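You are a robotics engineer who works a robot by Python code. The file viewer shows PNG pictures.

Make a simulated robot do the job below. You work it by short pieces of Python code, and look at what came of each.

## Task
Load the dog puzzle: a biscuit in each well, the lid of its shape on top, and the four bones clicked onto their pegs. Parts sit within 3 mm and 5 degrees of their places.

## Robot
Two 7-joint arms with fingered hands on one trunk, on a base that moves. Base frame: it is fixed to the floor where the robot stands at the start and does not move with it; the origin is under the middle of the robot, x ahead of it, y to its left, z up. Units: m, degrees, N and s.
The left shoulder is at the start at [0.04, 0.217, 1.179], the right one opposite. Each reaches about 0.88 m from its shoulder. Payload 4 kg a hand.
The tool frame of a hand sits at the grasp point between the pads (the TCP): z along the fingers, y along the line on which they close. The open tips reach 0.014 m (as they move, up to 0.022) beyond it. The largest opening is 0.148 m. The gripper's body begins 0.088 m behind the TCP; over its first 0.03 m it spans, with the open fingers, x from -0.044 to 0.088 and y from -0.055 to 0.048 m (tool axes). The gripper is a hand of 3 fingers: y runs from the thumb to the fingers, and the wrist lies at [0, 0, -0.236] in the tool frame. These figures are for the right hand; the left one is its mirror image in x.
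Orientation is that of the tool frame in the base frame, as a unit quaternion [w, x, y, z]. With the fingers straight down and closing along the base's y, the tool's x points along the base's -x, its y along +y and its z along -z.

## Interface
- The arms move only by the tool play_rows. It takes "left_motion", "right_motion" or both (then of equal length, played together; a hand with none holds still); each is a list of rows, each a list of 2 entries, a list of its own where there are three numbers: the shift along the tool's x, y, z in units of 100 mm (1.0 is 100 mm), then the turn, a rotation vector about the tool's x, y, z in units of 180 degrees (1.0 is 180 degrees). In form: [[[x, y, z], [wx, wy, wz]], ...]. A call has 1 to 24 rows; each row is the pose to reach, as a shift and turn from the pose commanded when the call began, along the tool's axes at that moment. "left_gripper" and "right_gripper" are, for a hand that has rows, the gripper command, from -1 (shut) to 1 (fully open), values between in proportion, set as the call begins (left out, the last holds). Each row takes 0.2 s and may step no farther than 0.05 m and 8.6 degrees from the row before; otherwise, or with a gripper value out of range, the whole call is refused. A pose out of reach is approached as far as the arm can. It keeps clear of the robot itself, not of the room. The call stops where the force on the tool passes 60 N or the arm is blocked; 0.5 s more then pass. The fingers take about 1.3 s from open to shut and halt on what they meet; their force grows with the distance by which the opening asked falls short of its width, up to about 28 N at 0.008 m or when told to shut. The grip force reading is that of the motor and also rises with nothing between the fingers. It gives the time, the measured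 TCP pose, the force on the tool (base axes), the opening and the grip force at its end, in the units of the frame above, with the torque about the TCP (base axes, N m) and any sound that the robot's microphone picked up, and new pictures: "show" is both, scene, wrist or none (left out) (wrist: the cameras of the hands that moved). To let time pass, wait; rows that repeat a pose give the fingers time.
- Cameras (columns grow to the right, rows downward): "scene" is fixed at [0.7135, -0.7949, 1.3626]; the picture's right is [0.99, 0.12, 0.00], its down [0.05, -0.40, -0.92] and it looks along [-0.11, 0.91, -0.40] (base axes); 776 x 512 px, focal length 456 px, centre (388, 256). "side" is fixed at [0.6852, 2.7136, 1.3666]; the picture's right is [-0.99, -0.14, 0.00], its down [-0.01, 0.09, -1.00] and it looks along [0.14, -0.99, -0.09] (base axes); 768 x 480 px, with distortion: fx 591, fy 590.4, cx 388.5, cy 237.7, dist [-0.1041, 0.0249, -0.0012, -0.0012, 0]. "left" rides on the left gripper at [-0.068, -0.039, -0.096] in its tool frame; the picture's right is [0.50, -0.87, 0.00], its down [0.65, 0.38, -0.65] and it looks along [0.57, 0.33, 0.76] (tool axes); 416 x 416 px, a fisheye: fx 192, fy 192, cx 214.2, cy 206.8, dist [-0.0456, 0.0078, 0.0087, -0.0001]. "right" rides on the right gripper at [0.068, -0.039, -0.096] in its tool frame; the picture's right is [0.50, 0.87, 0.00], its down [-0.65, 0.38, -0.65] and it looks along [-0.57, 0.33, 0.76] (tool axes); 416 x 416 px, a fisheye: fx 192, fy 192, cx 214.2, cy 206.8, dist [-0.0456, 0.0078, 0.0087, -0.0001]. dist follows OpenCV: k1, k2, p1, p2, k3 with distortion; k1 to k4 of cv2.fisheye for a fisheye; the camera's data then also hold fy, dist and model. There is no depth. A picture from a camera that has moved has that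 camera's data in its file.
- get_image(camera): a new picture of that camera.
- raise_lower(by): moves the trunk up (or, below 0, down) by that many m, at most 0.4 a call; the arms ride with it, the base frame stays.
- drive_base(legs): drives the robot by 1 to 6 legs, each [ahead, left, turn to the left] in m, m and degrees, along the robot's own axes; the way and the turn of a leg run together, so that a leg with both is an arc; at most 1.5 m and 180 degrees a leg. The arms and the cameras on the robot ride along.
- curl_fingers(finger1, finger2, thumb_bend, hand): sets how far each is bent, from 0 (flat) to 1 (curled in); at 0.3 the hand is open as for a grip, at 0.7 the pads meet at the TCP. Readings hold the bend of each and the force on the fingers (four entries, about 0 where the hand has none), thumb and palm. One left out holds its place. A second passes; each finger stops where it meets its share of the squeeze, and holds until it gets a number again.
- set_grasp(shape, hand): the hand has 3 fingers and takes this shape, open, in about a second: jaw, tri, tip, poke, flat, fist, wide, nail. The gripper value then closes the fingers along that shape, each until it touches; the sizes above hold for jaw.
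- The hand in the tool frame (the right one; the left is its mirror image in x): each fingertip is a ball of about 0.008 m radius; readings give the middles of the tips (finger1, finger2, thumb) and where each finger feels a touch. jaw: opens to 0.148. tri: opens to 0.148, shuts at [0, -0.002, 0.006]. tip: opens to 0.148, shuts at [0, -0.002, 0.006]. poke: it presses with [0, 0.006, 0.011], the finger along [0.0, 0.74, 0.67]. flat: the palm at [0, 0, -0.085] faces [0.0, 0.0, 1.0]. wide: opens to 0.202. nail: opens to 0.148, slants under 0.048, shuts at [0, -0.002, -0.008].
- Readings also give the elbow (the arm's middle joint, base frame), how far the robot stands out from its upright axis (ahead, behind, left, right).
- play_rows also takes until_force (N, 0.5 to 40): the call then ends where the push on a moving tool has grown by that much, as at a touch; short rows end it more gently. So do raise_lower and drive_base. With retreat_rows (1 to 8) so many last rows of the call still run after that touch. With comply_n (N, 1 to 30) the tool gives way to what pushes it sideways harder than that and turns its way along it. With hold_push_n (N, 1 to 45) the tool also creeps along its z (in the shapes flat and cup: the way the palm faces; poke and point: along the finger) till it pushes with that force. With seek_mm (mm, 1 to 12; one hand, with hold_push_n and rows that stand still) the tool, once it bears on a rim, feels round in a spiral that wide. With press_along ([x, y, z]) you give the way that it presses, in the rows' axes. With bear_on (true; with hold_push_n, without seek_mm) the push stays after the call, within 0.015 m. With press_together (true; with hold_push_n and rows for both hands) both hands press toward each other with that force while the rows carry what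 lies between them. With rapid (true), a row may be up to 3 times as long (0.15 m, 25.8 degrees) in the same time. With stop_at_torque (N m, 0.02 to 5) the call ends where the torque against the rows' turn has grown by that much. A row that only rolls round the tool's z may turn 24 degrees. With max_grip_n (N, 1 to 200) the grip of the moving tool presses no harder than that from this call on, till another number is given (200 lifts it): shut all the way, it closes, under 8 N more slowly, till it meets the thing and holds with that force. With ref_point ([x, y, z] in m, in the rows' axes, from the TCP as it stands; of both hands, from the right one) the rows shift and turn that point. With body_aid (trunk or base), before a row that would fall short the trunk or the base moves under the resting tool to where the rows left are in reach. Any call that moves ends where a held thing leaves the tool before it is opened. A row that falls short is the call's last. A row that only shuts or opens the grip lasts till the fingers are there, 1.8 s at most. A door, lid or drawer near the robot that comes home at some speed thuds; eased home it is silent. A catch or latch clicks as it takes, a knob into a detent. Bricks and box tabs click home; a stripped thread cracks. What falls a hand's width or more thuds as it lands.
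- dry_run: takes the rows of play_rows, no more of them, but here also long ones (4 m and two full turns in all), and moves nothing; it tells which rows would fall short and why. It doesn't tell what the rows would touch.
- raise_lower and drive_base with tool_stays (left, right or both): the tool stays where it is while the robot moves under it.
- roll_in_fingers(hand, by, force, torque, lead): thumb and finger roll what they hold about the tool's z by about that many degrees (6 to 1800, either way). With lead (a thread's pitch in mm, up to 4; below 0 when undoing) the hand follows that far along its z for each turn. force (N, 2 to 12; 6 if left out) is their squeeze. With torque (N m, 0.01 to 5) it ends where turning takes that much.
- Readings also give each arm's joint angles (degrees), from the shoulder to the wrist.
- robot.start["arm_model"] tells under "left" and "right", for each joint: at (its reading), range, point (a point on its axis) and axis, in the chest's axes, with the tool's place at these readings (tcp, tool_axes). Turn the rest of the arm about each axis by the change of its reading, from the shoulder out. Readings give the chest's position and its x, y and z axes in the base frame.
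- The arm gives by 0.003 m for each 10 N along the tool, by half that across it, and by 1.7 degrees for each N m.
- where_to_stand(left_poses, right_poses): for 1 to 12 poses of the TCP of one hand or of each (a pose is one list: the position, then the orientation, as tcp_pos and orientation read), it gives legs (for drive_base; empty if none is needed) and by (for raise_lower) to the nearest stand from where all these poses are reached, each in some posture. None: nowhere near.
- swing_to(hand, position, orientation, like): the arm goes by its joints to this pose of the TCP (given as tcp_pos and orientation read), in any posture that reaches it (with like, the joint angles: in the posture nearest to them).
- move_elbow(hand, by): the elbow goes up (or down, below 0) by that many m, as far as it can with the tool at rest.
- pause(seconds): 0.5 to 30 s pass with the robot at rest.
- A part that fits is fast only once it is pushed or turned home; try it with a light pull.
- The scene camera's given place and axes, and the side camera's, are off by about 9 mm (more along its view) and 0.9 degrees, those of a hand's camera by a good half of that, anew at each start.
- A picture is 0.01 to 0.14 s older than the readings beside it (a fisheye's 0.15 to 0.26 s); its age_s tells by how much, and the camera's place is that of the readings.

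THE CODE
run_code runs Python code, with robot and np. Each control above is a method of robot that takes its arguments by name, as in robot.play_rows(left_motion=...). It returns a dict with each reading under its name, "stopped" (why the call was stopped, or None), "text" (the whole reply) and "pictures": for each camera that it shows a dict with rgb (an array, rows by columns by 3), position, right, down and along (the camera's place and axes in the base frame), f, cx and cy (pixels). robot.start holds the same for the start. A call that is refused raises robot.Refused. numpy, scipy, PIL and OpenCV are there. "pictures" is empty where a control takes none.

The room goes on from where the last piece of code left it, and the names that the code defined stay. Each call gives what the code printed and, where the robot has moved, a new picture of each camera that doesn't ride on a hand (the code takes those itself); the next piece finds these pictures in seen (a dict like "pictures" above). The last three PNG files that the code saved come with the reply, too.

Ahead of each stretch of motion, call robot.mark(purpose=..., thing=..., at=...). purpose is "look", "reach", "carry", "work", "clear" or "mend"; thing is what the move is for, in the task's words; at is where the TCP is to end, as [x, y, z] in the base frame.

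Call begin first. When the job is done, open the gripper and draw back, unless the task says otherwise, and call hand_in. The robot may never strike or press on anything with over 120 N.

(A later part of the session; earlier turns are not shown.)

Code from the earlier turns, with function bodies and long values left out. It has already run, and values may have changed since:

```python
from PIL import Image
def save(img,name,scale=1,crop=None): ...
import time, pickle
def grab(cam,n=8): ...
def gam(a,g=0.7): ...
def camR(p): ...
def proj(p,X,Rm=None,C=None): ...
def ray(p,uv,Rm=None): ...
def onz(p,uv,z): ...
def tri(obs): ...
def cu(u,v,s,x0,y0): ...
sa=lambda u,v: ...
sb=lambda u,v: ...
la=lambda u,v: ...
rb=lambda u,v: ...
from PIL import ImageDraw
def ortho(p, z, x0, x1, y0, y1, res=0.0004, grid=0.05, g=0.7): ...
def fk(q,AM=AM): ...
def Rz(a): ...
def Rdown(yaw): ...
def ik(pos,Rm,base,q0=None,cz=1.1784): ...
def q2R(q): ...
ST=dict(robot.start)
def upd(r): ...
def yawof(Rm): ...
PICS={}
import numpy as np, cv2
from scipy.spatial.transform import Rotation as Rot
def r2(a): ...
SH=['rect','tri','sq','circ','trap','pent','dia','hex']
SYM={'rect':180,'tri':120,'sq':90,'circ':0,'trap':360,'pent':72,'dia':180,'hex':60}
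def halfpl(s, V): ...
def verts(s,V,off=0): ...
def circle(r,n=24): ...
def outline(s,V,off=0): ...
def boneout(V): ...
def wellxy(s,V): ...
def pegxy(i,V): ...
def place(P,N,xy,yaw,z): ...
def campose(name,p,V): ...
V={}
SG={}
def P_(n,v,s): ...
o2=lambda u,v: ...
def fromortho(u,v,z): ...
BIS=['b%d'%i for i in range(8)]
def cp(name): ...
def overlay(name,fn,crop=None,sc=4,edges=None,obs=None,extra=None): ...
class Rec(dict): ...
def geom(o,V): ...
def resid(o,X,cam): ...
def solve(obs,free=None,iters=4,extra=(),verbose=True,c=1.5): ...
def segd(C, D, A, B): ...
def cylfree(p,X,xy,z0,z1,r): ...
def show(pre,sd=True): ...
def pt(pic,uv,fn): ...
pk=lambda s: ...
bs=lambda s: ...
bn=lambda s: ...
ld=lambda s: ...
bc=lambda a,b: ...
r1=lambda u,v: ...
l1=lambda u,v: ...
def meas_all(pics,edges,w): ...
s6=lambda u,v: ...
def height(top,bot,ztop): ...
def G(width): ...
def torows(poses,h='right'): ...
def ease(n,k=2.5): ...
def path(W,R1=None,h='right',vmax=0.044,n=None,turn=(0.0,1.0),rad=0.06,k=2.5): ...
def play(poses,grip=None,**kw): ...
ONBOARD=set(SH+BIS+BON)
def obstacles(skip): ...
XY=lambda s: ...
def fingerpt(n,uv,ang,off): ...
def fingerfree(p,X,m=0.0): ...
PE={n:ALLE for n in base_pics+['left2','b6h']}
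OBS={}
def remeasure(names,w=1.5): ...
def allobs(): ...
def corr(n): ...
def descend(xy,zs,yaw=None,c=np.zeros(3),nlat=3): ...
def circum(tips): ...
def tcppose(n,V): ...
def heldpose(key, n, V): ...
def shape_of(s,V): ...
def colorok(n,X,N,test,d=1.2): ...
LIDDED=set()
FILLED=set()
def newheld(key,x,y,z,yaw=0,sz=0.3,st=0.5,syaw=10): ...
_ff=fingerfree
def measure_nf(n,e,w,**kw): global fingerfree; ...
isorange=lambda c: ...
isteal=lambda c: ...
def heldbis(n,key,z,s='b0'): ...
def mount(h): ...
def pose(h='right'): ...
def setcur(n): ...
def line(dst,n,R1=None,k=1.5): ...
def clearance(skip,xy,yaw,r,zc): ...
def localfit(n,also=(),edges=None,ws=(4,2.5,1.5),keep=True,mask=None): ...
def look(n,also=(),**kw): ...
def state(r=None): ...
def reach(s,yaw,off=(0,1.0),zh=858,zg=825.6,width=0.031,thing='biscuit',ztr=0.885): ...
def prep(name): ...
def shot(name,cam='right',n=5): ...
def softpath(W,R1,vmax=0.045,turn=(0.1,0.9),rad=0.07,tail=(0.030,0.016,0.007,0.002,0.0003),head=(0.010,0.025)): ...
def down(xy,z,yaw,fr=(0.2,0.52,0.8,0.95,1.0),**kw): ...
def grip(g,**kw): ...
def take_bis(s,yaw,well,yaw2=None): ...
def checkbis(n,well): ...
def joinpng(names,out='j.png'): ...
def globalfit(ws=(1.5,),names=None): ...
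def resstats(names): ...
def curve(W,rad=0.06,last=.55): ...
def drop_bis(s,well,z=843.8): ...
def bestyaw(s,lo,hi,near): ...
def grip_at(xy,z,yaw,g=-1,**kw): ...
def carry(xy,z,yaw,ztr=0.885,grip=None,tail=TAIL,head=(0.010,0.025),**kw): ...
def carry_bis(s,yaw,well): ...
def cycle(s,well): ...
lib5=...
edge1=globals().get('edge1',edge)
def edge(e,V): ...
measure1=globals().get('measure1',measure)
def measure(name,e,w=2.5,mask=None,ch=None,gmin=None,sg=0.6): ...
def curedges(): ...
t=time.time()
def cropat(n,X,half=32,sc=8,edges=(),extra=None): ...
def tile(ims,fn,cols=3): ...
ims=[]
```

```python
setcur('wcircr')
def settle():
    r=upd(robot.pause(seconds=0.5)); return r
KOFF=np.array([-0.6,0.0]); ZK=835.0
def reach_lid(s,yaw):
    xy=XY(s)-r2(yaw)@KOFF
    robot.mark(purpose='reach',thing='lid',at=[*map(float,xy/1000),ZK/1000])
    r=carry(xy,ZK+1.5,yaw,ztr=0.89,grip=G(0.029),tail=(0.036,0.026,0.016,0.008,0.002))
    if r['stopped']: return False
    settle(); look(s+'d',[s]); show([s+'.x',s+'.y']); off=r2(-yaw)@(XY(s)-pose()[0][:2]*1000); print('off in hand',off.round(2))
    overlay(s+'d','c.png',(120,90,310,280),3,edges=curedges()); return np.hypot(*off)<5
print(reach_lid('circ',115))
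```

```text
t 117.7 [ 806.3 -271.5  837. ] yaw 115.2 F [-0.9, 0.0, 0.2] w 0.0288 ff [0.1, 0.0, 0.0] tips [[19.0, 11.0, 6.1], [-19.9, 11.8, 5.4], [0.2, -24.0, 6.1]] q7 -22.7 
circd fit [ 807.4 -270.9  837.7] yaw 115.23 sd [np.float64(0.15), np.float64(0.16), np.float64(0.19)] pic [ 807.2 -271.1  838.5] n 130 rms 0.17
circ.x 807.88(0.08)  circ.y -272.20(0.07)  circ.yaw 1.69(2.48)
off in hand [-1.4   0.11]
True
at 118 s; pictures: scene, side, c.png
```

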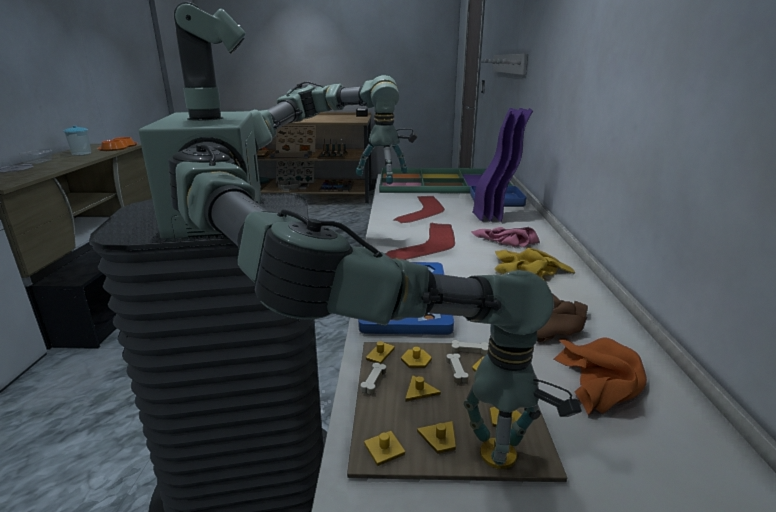

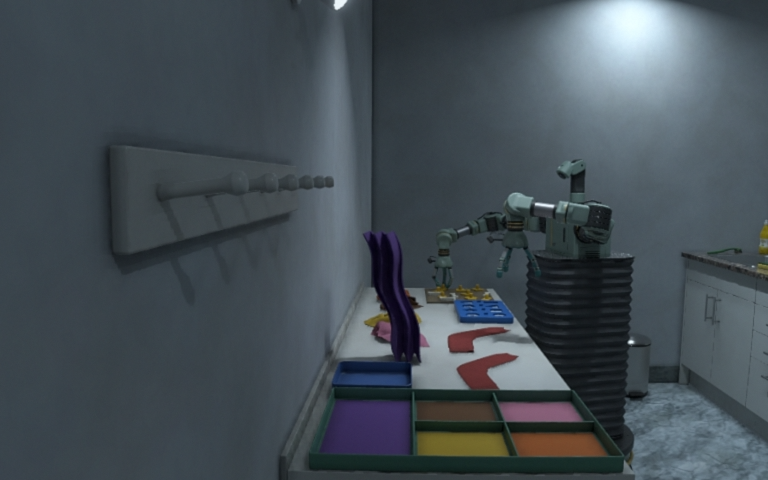

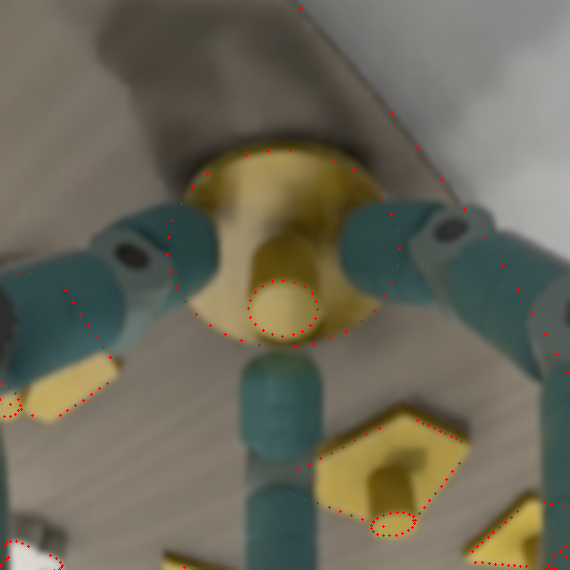

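```python
lib6=r'''
isyellow=lambda c:((c[:,0]-c[:,2])/(c.sum(1)+10)>0.11)
def heldobs(n,key,s,w):
    e=('held',(key,s,n)); p=cp(n); X,N=edge(e,V); D=X-p['position']; D/=np.linalg.norm(D,axis=1,keepdims=True); face=(D*N).sum(1); o,M=heldpose(key,n,V)
    if s in SH:
        ok=cylfree(p,X,o[:2]*1000,o[2]*1000,o[2]*1000+20,9.3)&colorok(n,X,N,isyellow,2.0)
        ob=[measure1(n,e,w,lambda p,X:ok&(face<-0.1),[.6,.4,0],2.0,0.6),measure1(n,e,w,lambda p,X:ok&(face>=-0.1),[.6,.3,-.8],3.0,0.6)]
    else:
        ok=colorok(n,X,N,lambda c:(c.max(1)-c.min(1))/(c.max(1)+10)<0.2,2.0)
        ob=[measure1(n,e,w,lambda p,X:ok,[.8,.2,0],4.0,0.6)]
    return [o for o in ob if o]
def heldfit(n,key,s,ws=(4,2.5,1.5,1.5),more=()):
    for w in ws:
        ob=heldobs(n,key,s,w); sd=solve(ob+list(more),free=lambda k:k.startswith(key+'.'),iters=2,verbose=False)
    rr=np.concatenate([o['r'] for o in ob]); print('held',' '.join('%s %.2f(%.2f)'%(a,V[key+'.'+a],sd[key+'.'+a]) for a in('x','y','z','yaw','rx','ry')),'n',len(rr),'rms %.2f'%(1.48*np.median(abs(rr))))
    return ob
def outline(s,V,off=0):
    if s=='circ': return circle(V['circ.r']+off,36)
    v,n=verts(s,V,off); k=len(v); m={3:12,4:9,5:7,6:6}[k]; t=np.linspace(.17,.83,m)[:,None]
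    return np.vstack([v[i]*(1-t)+v[(i+1)%k]*t for i in range(k)]),np.repeat(n,m,0)
def dense(s,V):
    if s=='circ': return circle(V['circ.r'],90)
    v,n=verts(s,V); k=len(v); P=[];N=[]
    for i in range(k):
        L=np.linalg.norm(v[(i+1)%k]-v[i]); m={3:30,4:22,5:17,6:14}[k]; t=np.linspace(3/L,1-3/L,m)[:,None]; P.append(v[i]*(1-t)+v[(i+1)%k]*t); N.append(np.tile(n[i],(m,1)))
    return np.vstack(P),np.vstack(N)
def shape_of(s,V): return dense(s,V) if s in SH else circle(V['bis.r'],36) if s in BIS else boneout(V)
'''
open('lib6.py','w').write(lib6); exec(lib6)
def grip_lid(s,yaw,f=12):
    grip_at(XY(s)-r2(yaw)@KOFF,ZK,yaw,max_grip_n=f,more=3); ONBOARD.discard(s)
    n=s+'g'; shot(n); prep(n); localfit(n,mask=lambda p,X:cylfree(p,X,XY(s),812,838,42))
    T,Rt=pose(); y=yawof(Rt); off=r2(-y)@(XY(s)-T[:2]*1000); key='h'+s
    newheld(key,*off,V['bd.z']+V['lid.t']-T[2]*1000,V[s+'.yaw']-y,sz=0.3,st=0.3,syaw=1e-3 if s=='circ' else 5); print('expected',off.round(2),round(V[key+'.z'],2),round(V[key+'.yaw'],2))
    ob=heldfit(n,key,s); overlay(n,'a.png',(150,115,280,245),4.5,edges=[('held',(key,s,n))],obs=ob); return ob
ob=grip_lid('circ',115)
```

```text
t 119.5 [ 806.9 -271.9  835.8] yaw 114.7 F [0.5, -0.7, 1.1] w 0.0099 ff [8.6, 7.3, 8.7] tips [[11.6, 7.9, 6.0], [-12.0, 8.0, 6.5], [-0.3, -11.2, 6.1]] q7 -21.6 
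    right_mean force [0.06, -0.06, 0.39]
    right_touch [[0.0076, 0.0053, 0.0059], [-0.0065, 0.0047, 0.0051], [-0.0005, -0.0071, 0.006]]
circg fit [ 807.6 -271.2  835.1] yaw 114.67 sd [np.float64(0.21), np.float64(0.22), np.float64(0.19)] pic [ 807.9 -271.3  835.2] n 95 rms 0.19
expected [-1.02  0.17] -16.82 -112.99
held x -0.15(0.19) y 1.77(0.21) z -16.80(0.28) yaw -112.99(0.00) rx -0.11(0.28) ry 0.03(0.29) n 33 rms 0.91
at 120 s; pictures: scene, side, a.png
```

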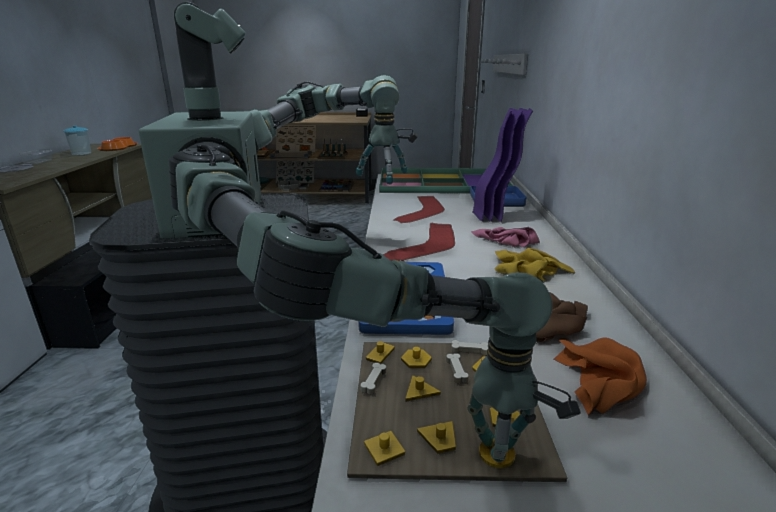

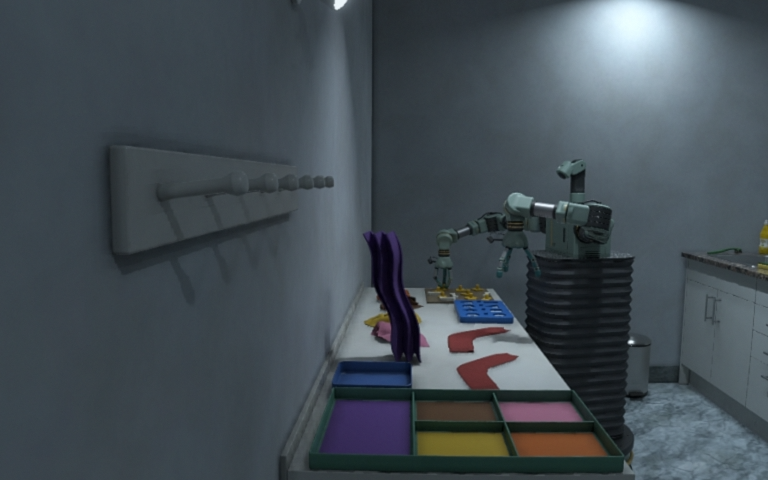

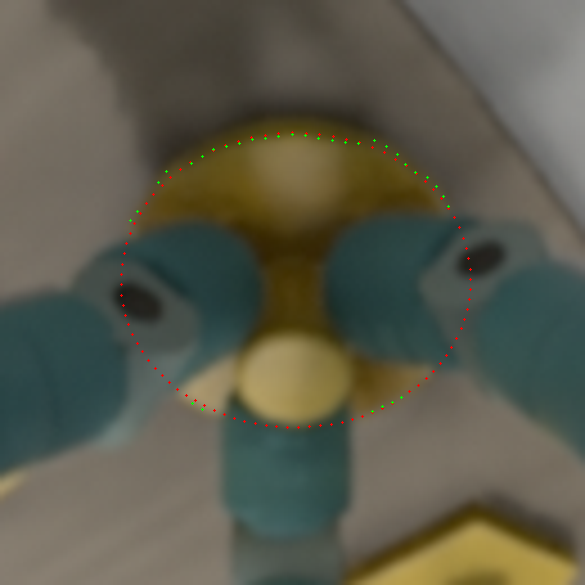

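```python
def carry_lid(s,turn,zh=857.0,off=None):
    key='h'+s; yaw=yawof(pose()[1])+turn; off=np.array([V[key+'.x'],V[key+'.y']]) if off is None else off
    xy=wellxy(s,V)-r2(yaw)@off
    robot.mark(purpose='carry',thing='lid',at=[*map(float,xy/1000),0.845])
    r=carry(xy,zh,yaw,ztr=0.895,head=(0.008,0.022),tail=(0.036,0.025,0.015,0.007,0.002))
    if r['stopped']: return False
    settle(); n=s+'h'; shot(n,n=8); prep(n); return True
carry_lid('circ',0)
def lidmask(s,n,key=None):
    key=key or 'h'+s
    def m(p,X):
        o,M=heldpose(key,n,V); C=p['position']; ok=np.ones(len(X),bool)
        for dz in(0,-.005):
            Q=C+(X-C)*((o[2]+dz-C[2])/(X[:,2]-C[2]))[:,None]; q=((Q-o)@M)[:,:2]*1000
            if s=='circ': dd=np.hypot(*q.T)-V['circ.r']
            elif s in SH: a,d=halfpl(s,V); dd=(q@np.array([np.cos(np.radians(a)),np.sin(np.radians(a))])-d).max(1)
            ok&=dd>3.0
        return ok&cylfree(p,X,o[:2]*1000,o[2]*1000,o[2]*1000+20,10)
    return m
localfit('circh',mask=lidmask('circ','circh'))
i1=overlay('circh',None,(150,105,280,235),6,edges=[('held',('hcirc','circ','circh'))])
i2=overlay('circh',None,(20,0,400,380),780/380,edges=[],obs=OBS['circh']); tile([i1,i2],'a.png',2)
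```

```text
t 124.6 [553.7 340.  857.2] yaw 114.7 F [0.0, -0.2, 0.1] w 0.0097 ff [8.7, 7.6, 8.4] tips [[11.9, 7.1, 6.1], [-12.0, 8.0, 6.5], [-0.3, -11.2, 6.1]] q7 54.5 
    right_touch [[0.0073, 0.005, 0.0057], [-0.0074, 0.0055, 0.0062], [0.0, -0.0066, 0.0057]]
circh fit [555.3 338.6 857.4] yaw 114.68 sd [np.float64(0.12), np.float64(0.12), np.float64(0.14)] pic [555.4 338.9 857.6] n 129 rms 0.13
at 125 s; pictures: scene, side, a.png
```

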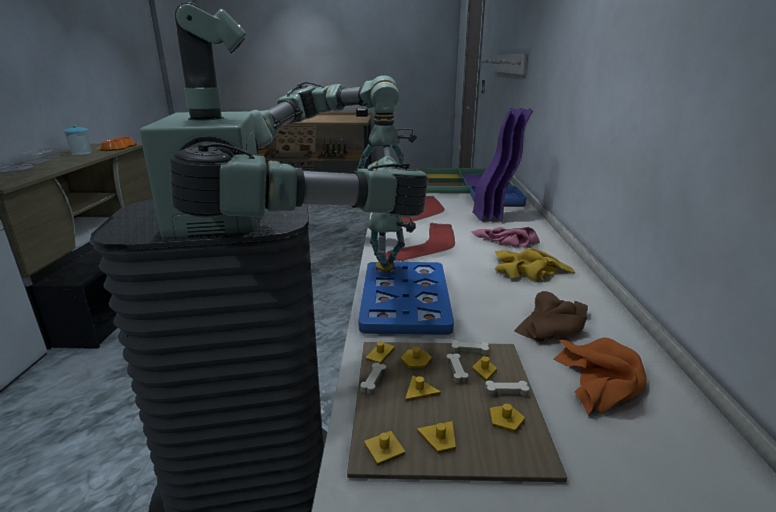

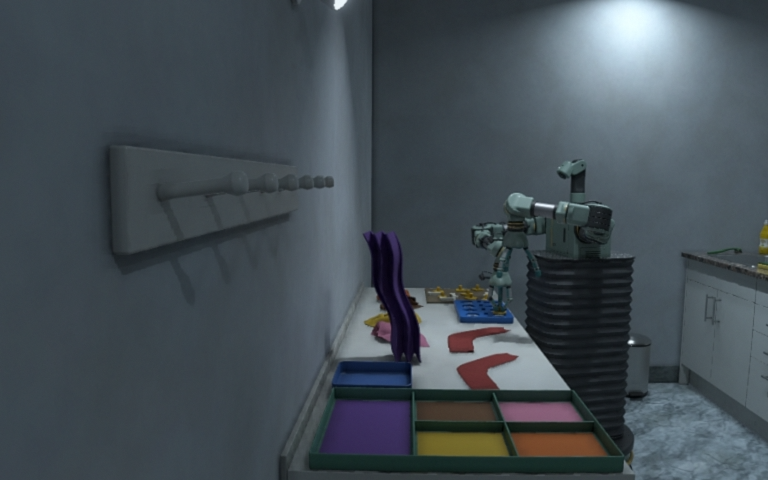

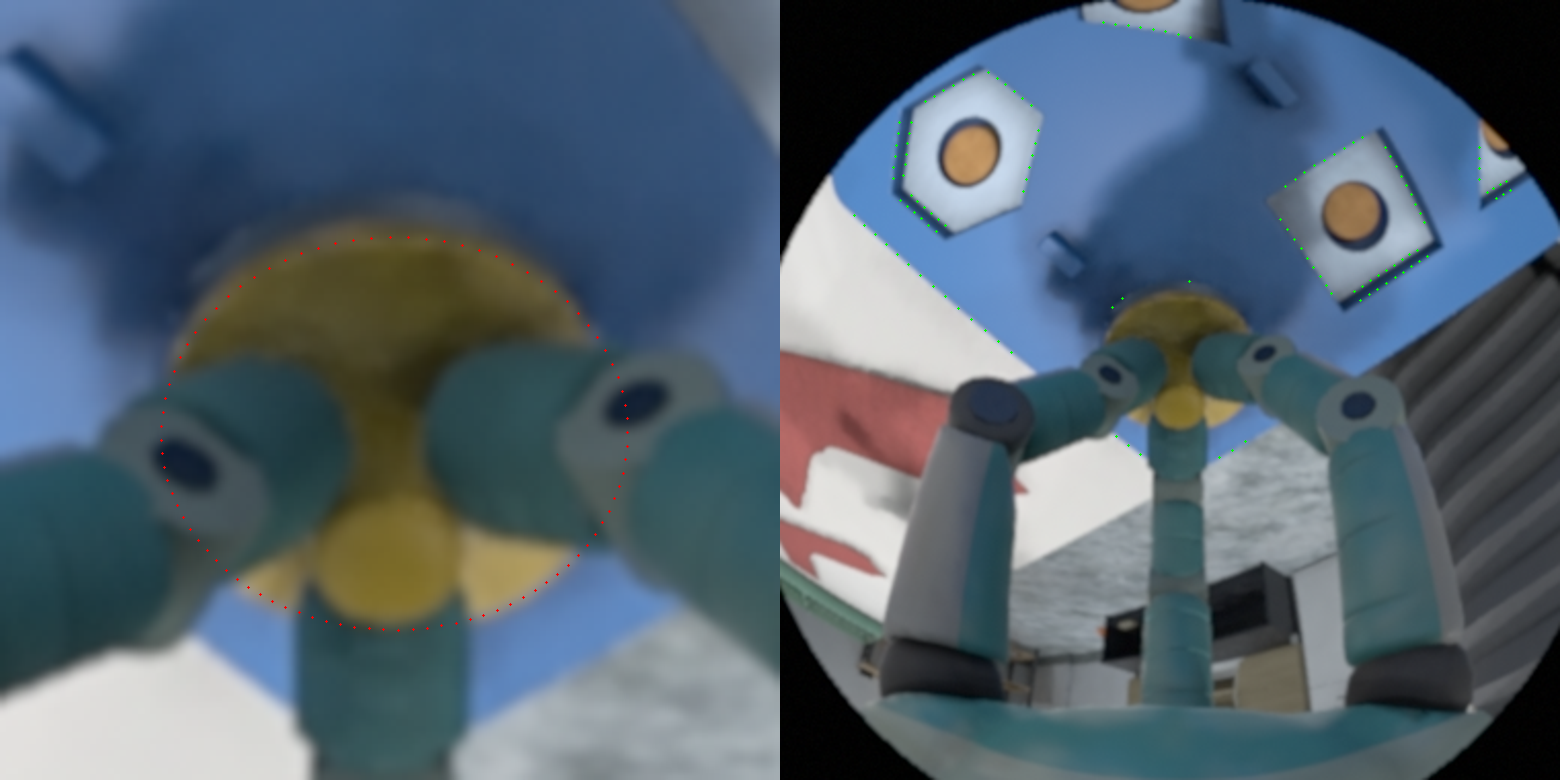

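```python
lib7=r'''
edge2=globals().get('edge2',edge)
def edge(e,V):
    k,s=e
    if k in('siln','silf'): return place(*outline(s,V,V['sil.o']),[V[s+'.x'],V[s+'.y']],V[s+'.yaw'],V['bd.z']+V['lid.t']-(V['sil.s'] if k=='siln' else 0))
    if k in('hn','hf','hk'):
        key,s,n=s; o,M=heldpose(key,n,V)
        if k=='hk': P,N=circle(V['knob.r'],36); z=V['knob.h']
        else: P,N=dense(s,V); P=P+N*V['sil.o']; z=-V['sil.s'] if k=='hn' else 0
        return o+np.c_[P,np.full(len(P),z)]@M.T/1000, np.c_[N,np.zeros(len(P))]@M.T
    return edge2(e,V)
CHY=[.25,.22,-1]
def facing(n,e):
    p=cp(n); X,N=edge(e,V); D=X-p['position']; d=np.linalg.norm(D,axis=1); return p,X,N,((D/d[:,None])*N).sum(1),d.mean()*1000/p['f']
def silobs(n,s,w=2):
    out=[]
    for k in('siln','silf'):
        p,X,N,face,mm=facing(n,(k,s)); z=V['bd.z']+V['lid.t']
        ok=((face<0) if k=='siln' else (face>=0))&cylfree(p,X,XY(s),z,z+20,8+2.5*mm)&colorok(n,X,N,lambda c:~isyellow(c)|(c[:,2]>0.55*c[:,0]),-3*mm)
        o=measure1(n,(k,s),w,lambda p,X:ok,CHY,2.5,0.6)
        if o: out.append(o)
    return out
def measure_free(n,e,w,ok,ch,gmin,sg=0.6):
    global fingerfree
    keep=fingerfree; fingerfree=lambda p,X,m=0:np.ones(len(X),bool)
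    try: return measure1(n,e,w,lambda p,X:ok,ch,gmin,sg)
    finally: fingerfree=keep
isfinger=lambda c:(c[:,1]>c[:,0]*1.12)&(c[:,2]<c[:,1]*1.25)
def heldobs(n,key,s,w):
    out=[]; o,M=heldpose(key,n,V)
    for k in('hn','hf'):
        e=(k,(key,s,n)); p,X,N,face,mm=facing(n,e)
        ok=((face<0) if k=='hn' else (face>=0))&cylfree(p,X,o[:2]*1000,o[2]*1000,o[2]*1000+20,9.0)&_ff(p,X,-0.0015)&colorok(n,X,N,isyellow,2.5)&~colorok(n,X,N,isyellow,-2.5)
        for sh in(-1.8,0,1.8): ok&=~colorok(n,X+np.cross([0,0,1.],N)*sh/1000,N,isfinger,-2.5)&colorok(n,X+np.cross([0,0,1.],N)*sh/1000,N,isyellow,2.5)
        out.append(measure_free(n,e,w,ok,CHY,2.5))
    e=('hk',(key,s,n)); p,X,N,face,mm=facing(n,e)
    out.append(measure_free(n,e,w,(face<-0.25),[.6,.4,0],2.0,1.0))
    out.append(measure_free(n,e,w,(face>0.3)&colorok(n,X,N,isfinger,-2.0),[1,0,-.3],3.0,1.0))
    return [o for o in out if o]
'''
open('lib7.py','w').write(lib7); exec(lib7)
P_('sil.s',4,2); P_('sil.o',0,1)
names=[n for n in OBS if n[0]=='b' and n[-1]=='h']+['circd','b6d','b2d']
for w in(3,2):
    tmp=[o for n in names for s in SH for o in silobs(n,s,w)]; solve(tmp,free=lambda k:k.startswith('sil.'),iters=3,verbose=False); show(['sil'])
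for n in names:
    for k in('siln','silf'):
        rr=[o['r'] for o in tmp if o['pic']==n and o['e'][0]==k]
        if rr: rr=np.concatenate(rr); print(n,k,len(rr),'%.2f+-%.2f'%(np.median(rr),rr.std()),end=' | ')
print()
key='hcirc'; newheld(key,V[key+'.x'],V[key+'.y'],-16.8,-113,sz=0.5,st=2,syaw=1e-3)
ob=heldfit('circh',key,'circ'); print([(o['e'][0],len(o['r']),o['r'].mean().round(2)) for o in ob])
print('lid-well',(heldpose(key,'circh',V)[0][:2]*1000-wellxy('circ',V)).round(2))
overlay('circh','a.png',(150,105,280,235),6,edges=[(k,(key,'circ','circh')) for k in('hn','hf','hk')]+[('wtop','circ')],obs=ob)
```

```text
sil.s 5.52(0.09)  sil.o -0.07(0.05)
sil.s 5.63(0.08)  sil.o -0.13(0.05)
b6h siln 61 -0.05+-0.69 | b6h silf 30 0.48+-0.53 | b5h siln 69 0.18+-0.56 | b5h silf 66 -0.10+-1.14 | b4h siln 70 -0.03+-0.85 | b4h silf 106 -0.97+-1.15 | b3h siln 59 -0.16+-0.85 | b3h silf 43 -1.31+-1.18 | b7h siln 54 0.13+-0.49 | b7h silf 31 0.36+-0.91 | b0h siln 30 -0.03+-0.32 | b0h silf 43 -1.17+-1.14 | b2h siln 86 -0.10+-0.26 | b2h silf 56 0.45+-1.11 | b1h siln 43 -0.36+-0.74 | b1h silf 7 0.97+-1.11 | circd siln 42 0.12+-0.43 | circd silf 38 0.22+-0.71 | b6d siln 34 -0.09+-0.35 | b6d silf 9 0.91+-0.73 | b2d siln 57 -0.30+-0.45 | b2d silf 30 0.39+-1.12 | 
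held x 0.57(0.18) y 1.64(0.19) z -17.07(0.36) yaw -113.00(0.00) rx 0.02(0.63) ry -1.15(0.80) n 54 rms 0.42
[('hn', 29, np.float64(0.16)), ('hf', 8, np.float64(0.08)), ('hk', 12, np.float64(-0.68)), ('hk', 5, np.float64(-1.27))]
lid-well [-1.32 -0.46]
at 125 s; pictures: a.png
```

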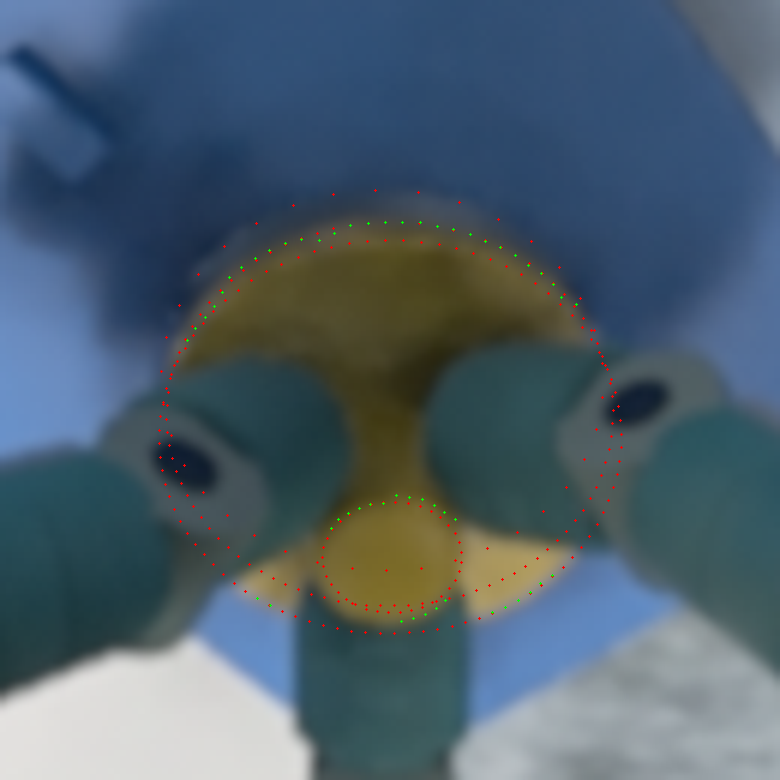

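```python
P_('knob.r',7.55,0.05); P_('knob.h',20.0,0.3)
ob=heldfit('circh',key,'circ',ws=(1.5,1.5)); print([(o['e'][0],len(o['r']),o['r'].mean().round(2)) for o in ob])
def lid_err(s,n):
    o,M=heldpose('h'+s,n,V); b=o+M@[0,0,-0.005]; d=b[:2]*1000-wellxy(s,V); y=np.degrees(np.arctan2(M[1,0],M[0,0]))-V['pz.yaw']
    y=0 if s=='circ' else (y+SYM[s]/2)%SYM[s]-SYM[s]/2
    tilt=np.degrees(M[:2,2]); print('lid-well',d.round(2),'yaw %.2f'%y,'tilt',tilt.round(2),'top %.2f over puzzle'%(o[2]*1000-V['pz.z'])); return d,y,b,M
def insert_lid(s,n,level=0.0,f=3.0,zend=-2.0):
    d,y,b,M=lid_err(s,n); p0,R0=pose(); top=heldpose('h'+s,n,V)[0][2]*1000-V['pz.z']
    rv=level*np.cross(M[:,2],[0,0,1.]); D=Rz(-y)@Rot.from_rotvec(rv).as_matrix(); p1=b+D@(p0-b)-np.r_[d,0]/1000
    hs=[h for h in[8.6,7.2,6.0,4.6,3.2,1.8,0.6,-0.6,zend] if h<top-0.3]
    return play([(p1+[0,0,(h-top)/1000],D@R0) for h in hs],until_force=f)
r=insert_lid('circ','circh')
shot('circi'); prep('circi'); localfit('circi',mask=lidmask('circ','circi'))
sv={k:V[k] for k in V if k.startswith('hcirc')}
ob=heldfit('circi',key,'circ'); lid_err('circ','circi')
overlay('circi','a.png',(150,105,280,235),6,edges=[('hf',(key,'circ','circi'))],obs=ob)
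```

```text
held x 0.51(0.17) y 1.56(0.18) z -16.84(0.33) yaw -113.00(0.00) rx -0.10(0.57) ry -0.65(0.71) n 61 rms 0.36
[('hn', 29, np.float64(0.15)), ('hf', 8, np.float64(0.05)), ('hk', 12, np.float64(-0.62)), ('hk', 12, np.float64(-0.4))]
lid-well [-1.24 -0.41] yaw 0.00 tilt [ 0.18 -0.88] top 12.46 over puzzle
t 127.8 [555.9 340.1 844.6] yaw 114.7 F [0.0, 0.7, -0.1] w 0.0096 ff [10.7, 9.7, 10.8] tips [[11.9, 7.1, 6.1], [-11.2, 7.2, 5.0], [-0.3, -11.2, 6.1]] q7 54.5 STOP stopped in row 9 (right hand): the force on the tool changed by as much as was asked; the commanded pose now lies on the row's line, as far along as the tool got
    right_touch [[0.0077, 0.0051, 0.0052], [-0.0074, 0.005, 0.0039], [0.0011, -0.0072, 0.0066]]
circi fit [556.7 339.  844.2] yaw 114.73 sd [np.float64(0.11), np.float64(0.1), np.float64(0.12)] pic [556.8 340.6 844.4] n 114 rms 0.10
held x 2.09(0.21) y 2.29(0.17) z -16.91(0.33) yaw -113.00(0.00) rx 1.41(0.57) ry -2.90(0.67) n 58 rms 0.48
lid-well [-1.42  1.13] yaw 0.00 tilt [ 2.47 -2.19] top -0.80 over puzzle
at 128 s; pictures: scene, side, a.png
```

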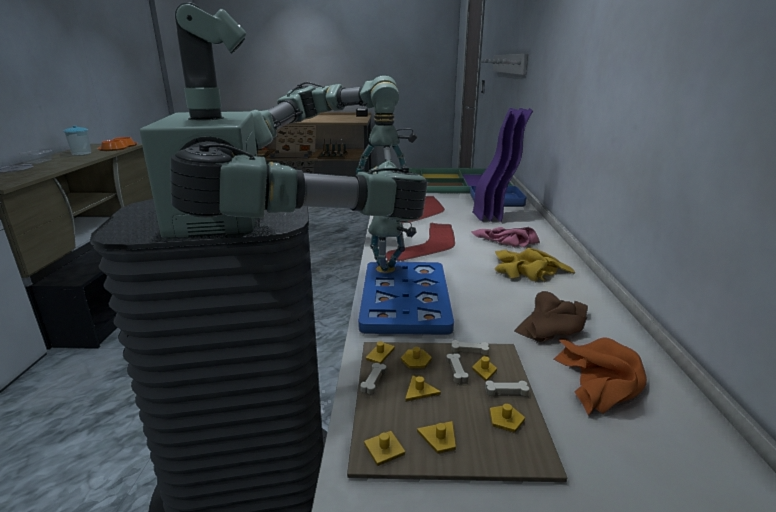

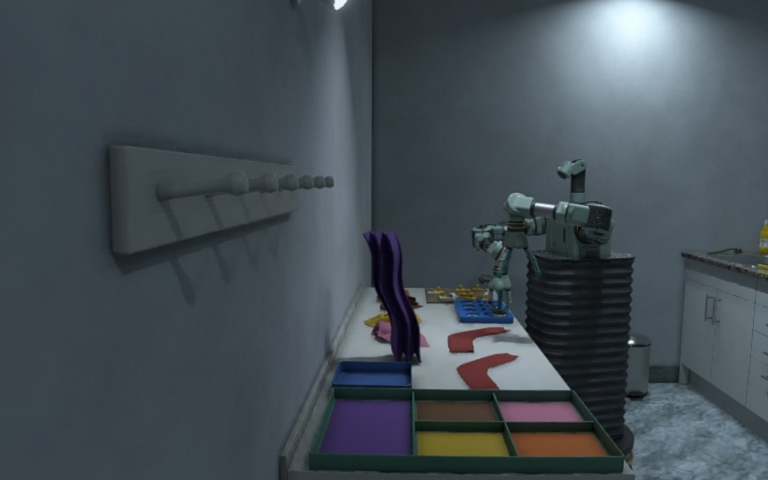

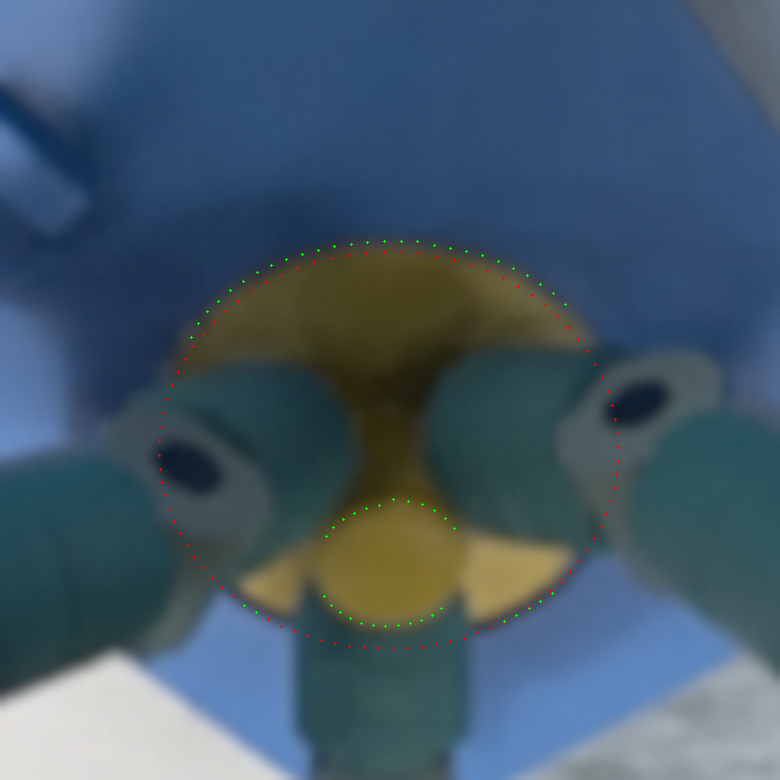

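```python
V.update(sv)
def release_lid(s):
    p0,R0=pose(); robot.mark(purpose='clear',thing='lid',at=[*map(float,p0)])
    grip(G(0.029)); LIDDED.add(s); P_('in'+s+'.x',0,1);P_('in'+s+'.y',0,1);P_('in'+s+'.yaw',0,1e-3 if s=='circ' else 2);P_('in'+s+'.z',0,0.3)
    n=s+'r'; shot(n); prep(n); localfit(n,edges=[e for e in curedges() if e!=('placed',s)]); PE[n]=curedges()
    for w in(3,1.5):
        ob=[o for o in[measure(n,('placed',s),w)] if o]
        if ob: solve(ob,free=lambda k:k.startswith('in'+s+'.'),iters=2,verbose=False)
    show(['in'+s]); overlay(n,'b.png',(150,115,280,245),4.5,edges=[('placed',s)],obs=ob)
P_('in.z',-0.5,1)
release_lid('circ')
print(reach_lid('hex',115)); joinpng(['b.png','c.png'])
```

```text
t 129.0 [555.9 340.  844.8] yaw 114.7 F [-0.7, 0.2, 0.2] w 0.0302 ff [0.1, 0.0, 0.1] tips [[19.9, 10.6, 6.5], [-20.7, 11.0, 5.3], [0.7, -22.0, 6.3]] q7 54.5 
    right_mean force [0.06, 0.11, 0.23]
circr fit [556.5 339.  844.6] yaw 114.72 sd [np.float64(0.11), np.float64(0.1), np.float64(0.12)] pic [556.8 340.5 844.6] n 114 rms 0.09
incirc.x -0.44(0.23)  incirc.y 0.25(0.24)  incirc.yaw -0.00(0.00)  incirc.z -0.08(0.27)
t 132.5 [668.3 -50.7 836.6] yaw 115.1 F [-0.8, 0.9, -1.1] w 0.0303 ff [0.1, 0.0, 0.0] tips [[19.9, 10.6, 6.5], [-20.7, 11.0, 5.3], [0.7, -22.0, 6.3]] q7 30.6 
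hexd fit [669.  -49.4 837. ] yaw 115.24 sd [np.float64(0.06), np.float64(0.08), np.float64(0.07)] pic [668.4 -50.6 837.1] n 254 rms 0.32
hex.x 667.86(0.09)  hex.y -49.64(0.09)  hex.yaw 7.80(0.51)
off in hand [0.25 1.1 ]
True
at 133 s; pictures: scene, side, j.png
```

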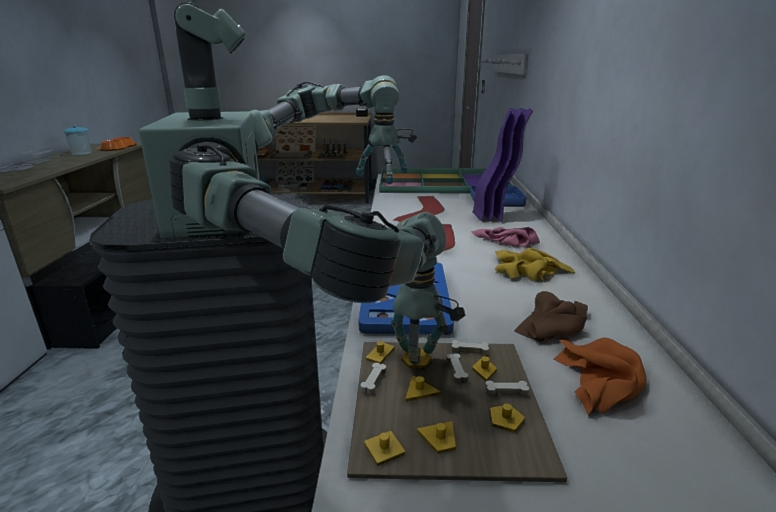

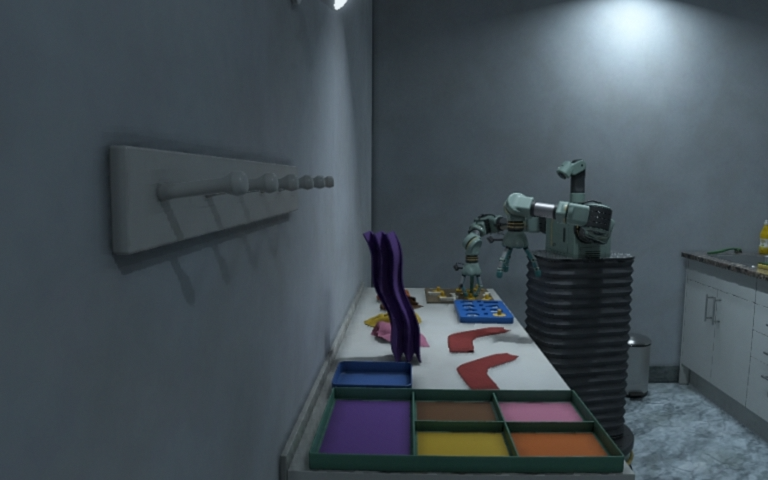

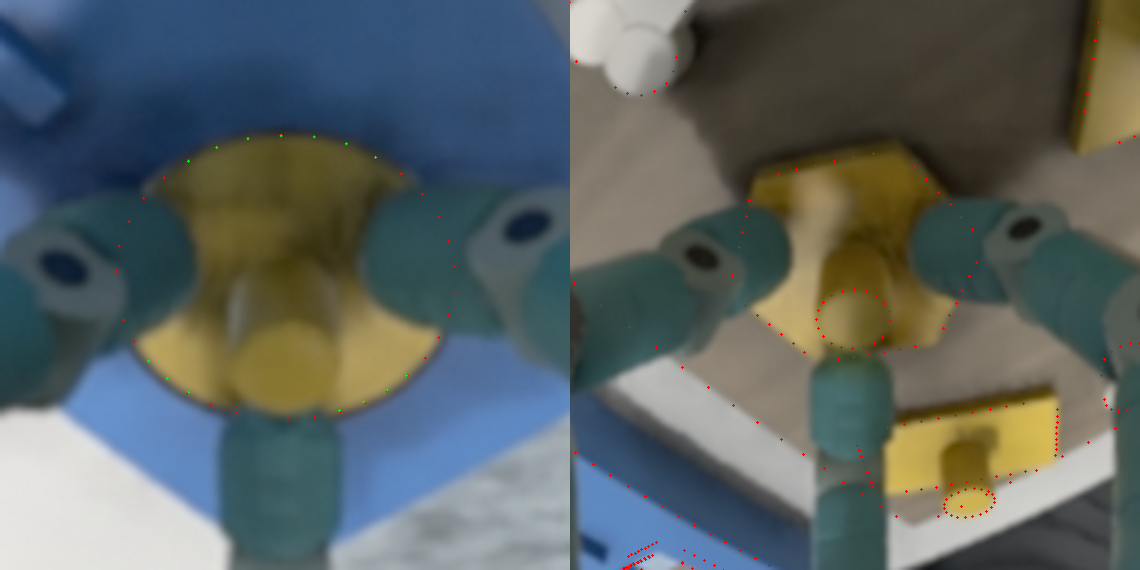

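```python
KOFF=np.array([0.2,1.1])
def grip_lid(s,yaw,f=12):
    grip_at(XY(s)-r2(yaw)@KOFF,ZK,yaw,max_grip_n=f,more=2); ONBOARD.discard(s)
    n=s+'g'; shot(n,n=3); prep(n); localfit(n,mask=lambda p,X:cylfree(p,X,XY(s),812,838,44))
    T,Rt=pose(); y=yawof(Rt); key='h'+s; c,_=circum(ST['right_fingertips'])
    newheld(key,*KOFF,V['bd.z']+V['lid.t']-T[2]*1000,V[s+'.yaw']-y,sz=0.4,st=1.5,syaw=1e-3 if s=='circ' else 3); print('expected z %.2f yaw %.2f'%(V[key+'.z'],V[key+'.yaw']))
def hover_lid(s,turn):
    if not carry_lid(s,turn): return False
    n=s+'h'; key='h'+s; localfit(n,mask=lidmask(s,n)); ob=heldfit(n,key,s,ws=(4,3,2,1.5,1.5)); print([(o['e'][0],len(o['r']),round(float(o['r'].mean()),2)) for o in ob]); localfit(n,mask=lidmask(s,n),ws=(1.5,)); lid_err(s,n)
    i1=overlay(n,None,(140,95,290,245),4.5,edges=[(k,(key,s,n)) for k in('hn','hf','hk')],obs=ob)
    i2=overlay(n,None,(20,0,400,380),675/380,edges=[],obs=OBS[n]); tile([i1,i2],'a.png',2); return True
grip_lid('hex',115); hover_lid('hex',V['pz.yaw']-V['hex.yaw'])
```

```text
t 134.3 [667.3 -49.1 835.9] yaw 114.7 F [0.3, -0.3, -0.1] w 0.012 ff [7.0, 6.3, 6.4] tips [[11.3, 6.7, 6.0], [-13.8, 6.3, 4.9], [0.1, -13.1, 6.2]] q7 31.2 
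    right_mean force [-0.02, -0.12, 0.12]
    right_touch [[0.0058, 0.0043, 0.0064], [-0.008, 0.0037, 0.0049], [-0.0004, -0.0069, 0.0064]]
hexg fit [668.6 -48.8 836.4] yaw 114.74 sd [np.float64(0.07), np.float64(0.08), np.float64(0.08)] pic [668.6 -49.6 835.9] n 231 rms 0.31
expected z -18.11 yaw -106.95
t 137.6 [661.8 349.5 858.6] yaw 112.8 F [-1.4, -1.0, 0.1] w 0.0125 ff [7.5, 6.7, 7.4] tips [[11.3, 6.7, 6.0], [-13.8, 6.3, 4.9], [0.1, -13.1, 6.2]] q7 35.4 
    right_touch [[0.0058, 0.004, 0.0061], [-0.0078, 0.0039, 0.0055], [-0.001, -0.0079, 0.0051]]
hexh fit [662.6 349.3 858.1] yaw 112.82 sd [np.float64(0.18), np.float64(0.12), np.float64(0.22)] pic [662.7 349.1 859.5] n 130 rms 0.16
held x 2.03(0.18) y 1.55(0.18) z -18.13(0.29) yaw -105.69(0.79) rx 0.02(0.60) ry -1.20(0.68) n 56 rms 0.38
[('hn', 23, 0.15), ('hf', 10, 0.06), ('hk', 12, -0.63), ('hk', 11, -0.25)]
hexh fit [662.6 349.3 858.1] yaw 112.82 sd [np.float64(0.18), np.float64(0.12), np.float64(0.22)] pic [662.7 349.1 859.5] n 130 rms 0.16
lid-well [-1.75  1.1 ] yaw 1.41 tilt [ 0.48 -1.57] top 11.93 over puzzle
at 138 s; pictures: scene, side, a.png
```

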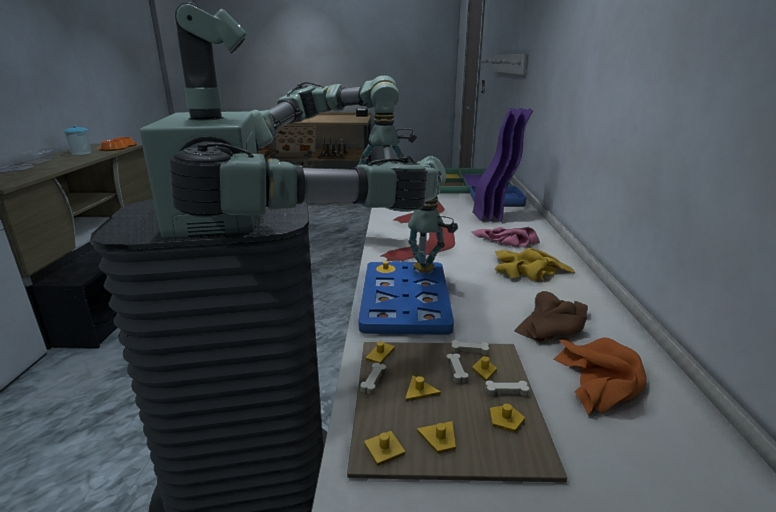

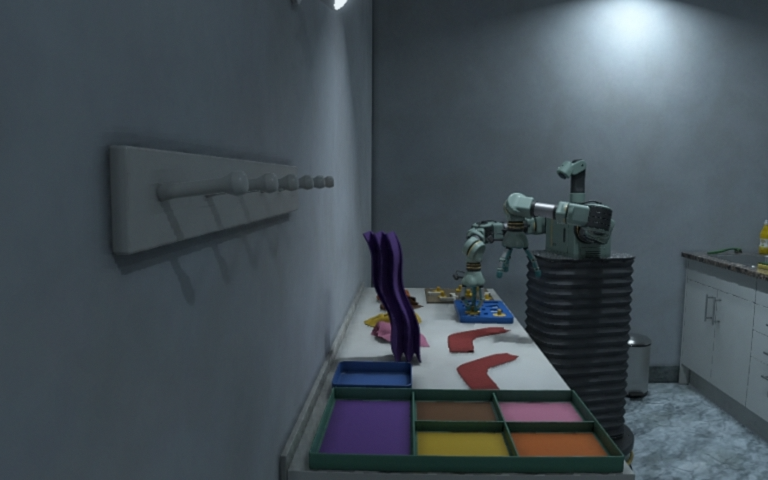

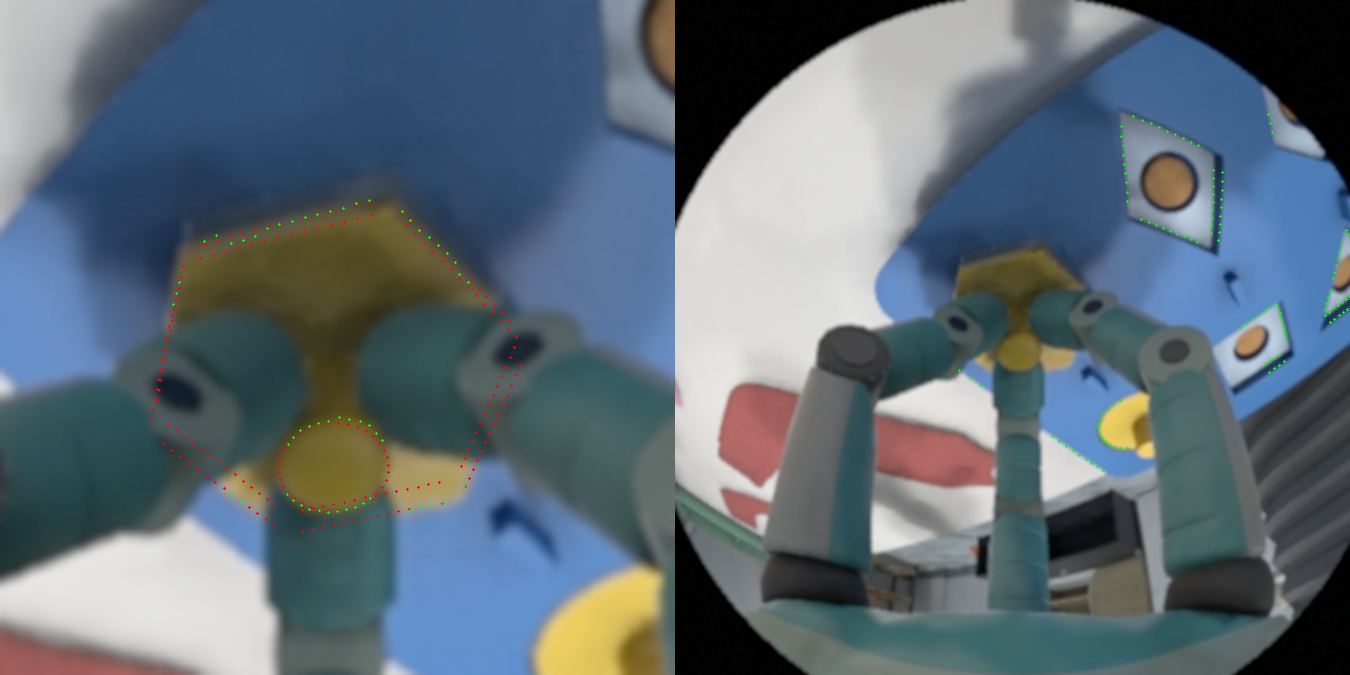

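```python
def enh(n,crop,sc=7,g=0.55,sat=1.6):
    a=PICS[n]['rgb'][crop[1]:crop[3],crop[0]:crop[2]]; a=gam(a,g); m=a.mean(2,keepdims=True); a=np.clip((m+(a-m)*sat-50)*1.6,0,255)
    im=Image.fromarray(a.astype(np.uint8)); return im.resize((int(im.width*sc),int(im.height*sc)),Image.BICUBIC)
def drawon(im,n,crop,sc,X,col,r=1):
    d=ImageDraw.Draw(im)
    for u,v in (proj(cp(n),X)-crop[:2]+.5)*sc-.5: d.ellipse([u-r,v-r,u+r,v+r],fill=col)
crop=(165,125,265,180); im=enh('hexh',crop,12); im2=im.copy()
drawon(im2,'hexh',crop,12,edge(('hn',('hhex','hex','hexh')),V)[0],(255,0,0)); drawon(im2,'hexh',crop,12,edge(('hf',('hhex','hex','hexh')),V)[0],(255,0,255)); drawon(im2,'hexh',crop,12,edge(('wtop','hex'),V)[0],(0,255,0))
tile([im,im2],'a.png',1)
```

```text
at 138 s; pictures: a.png
```

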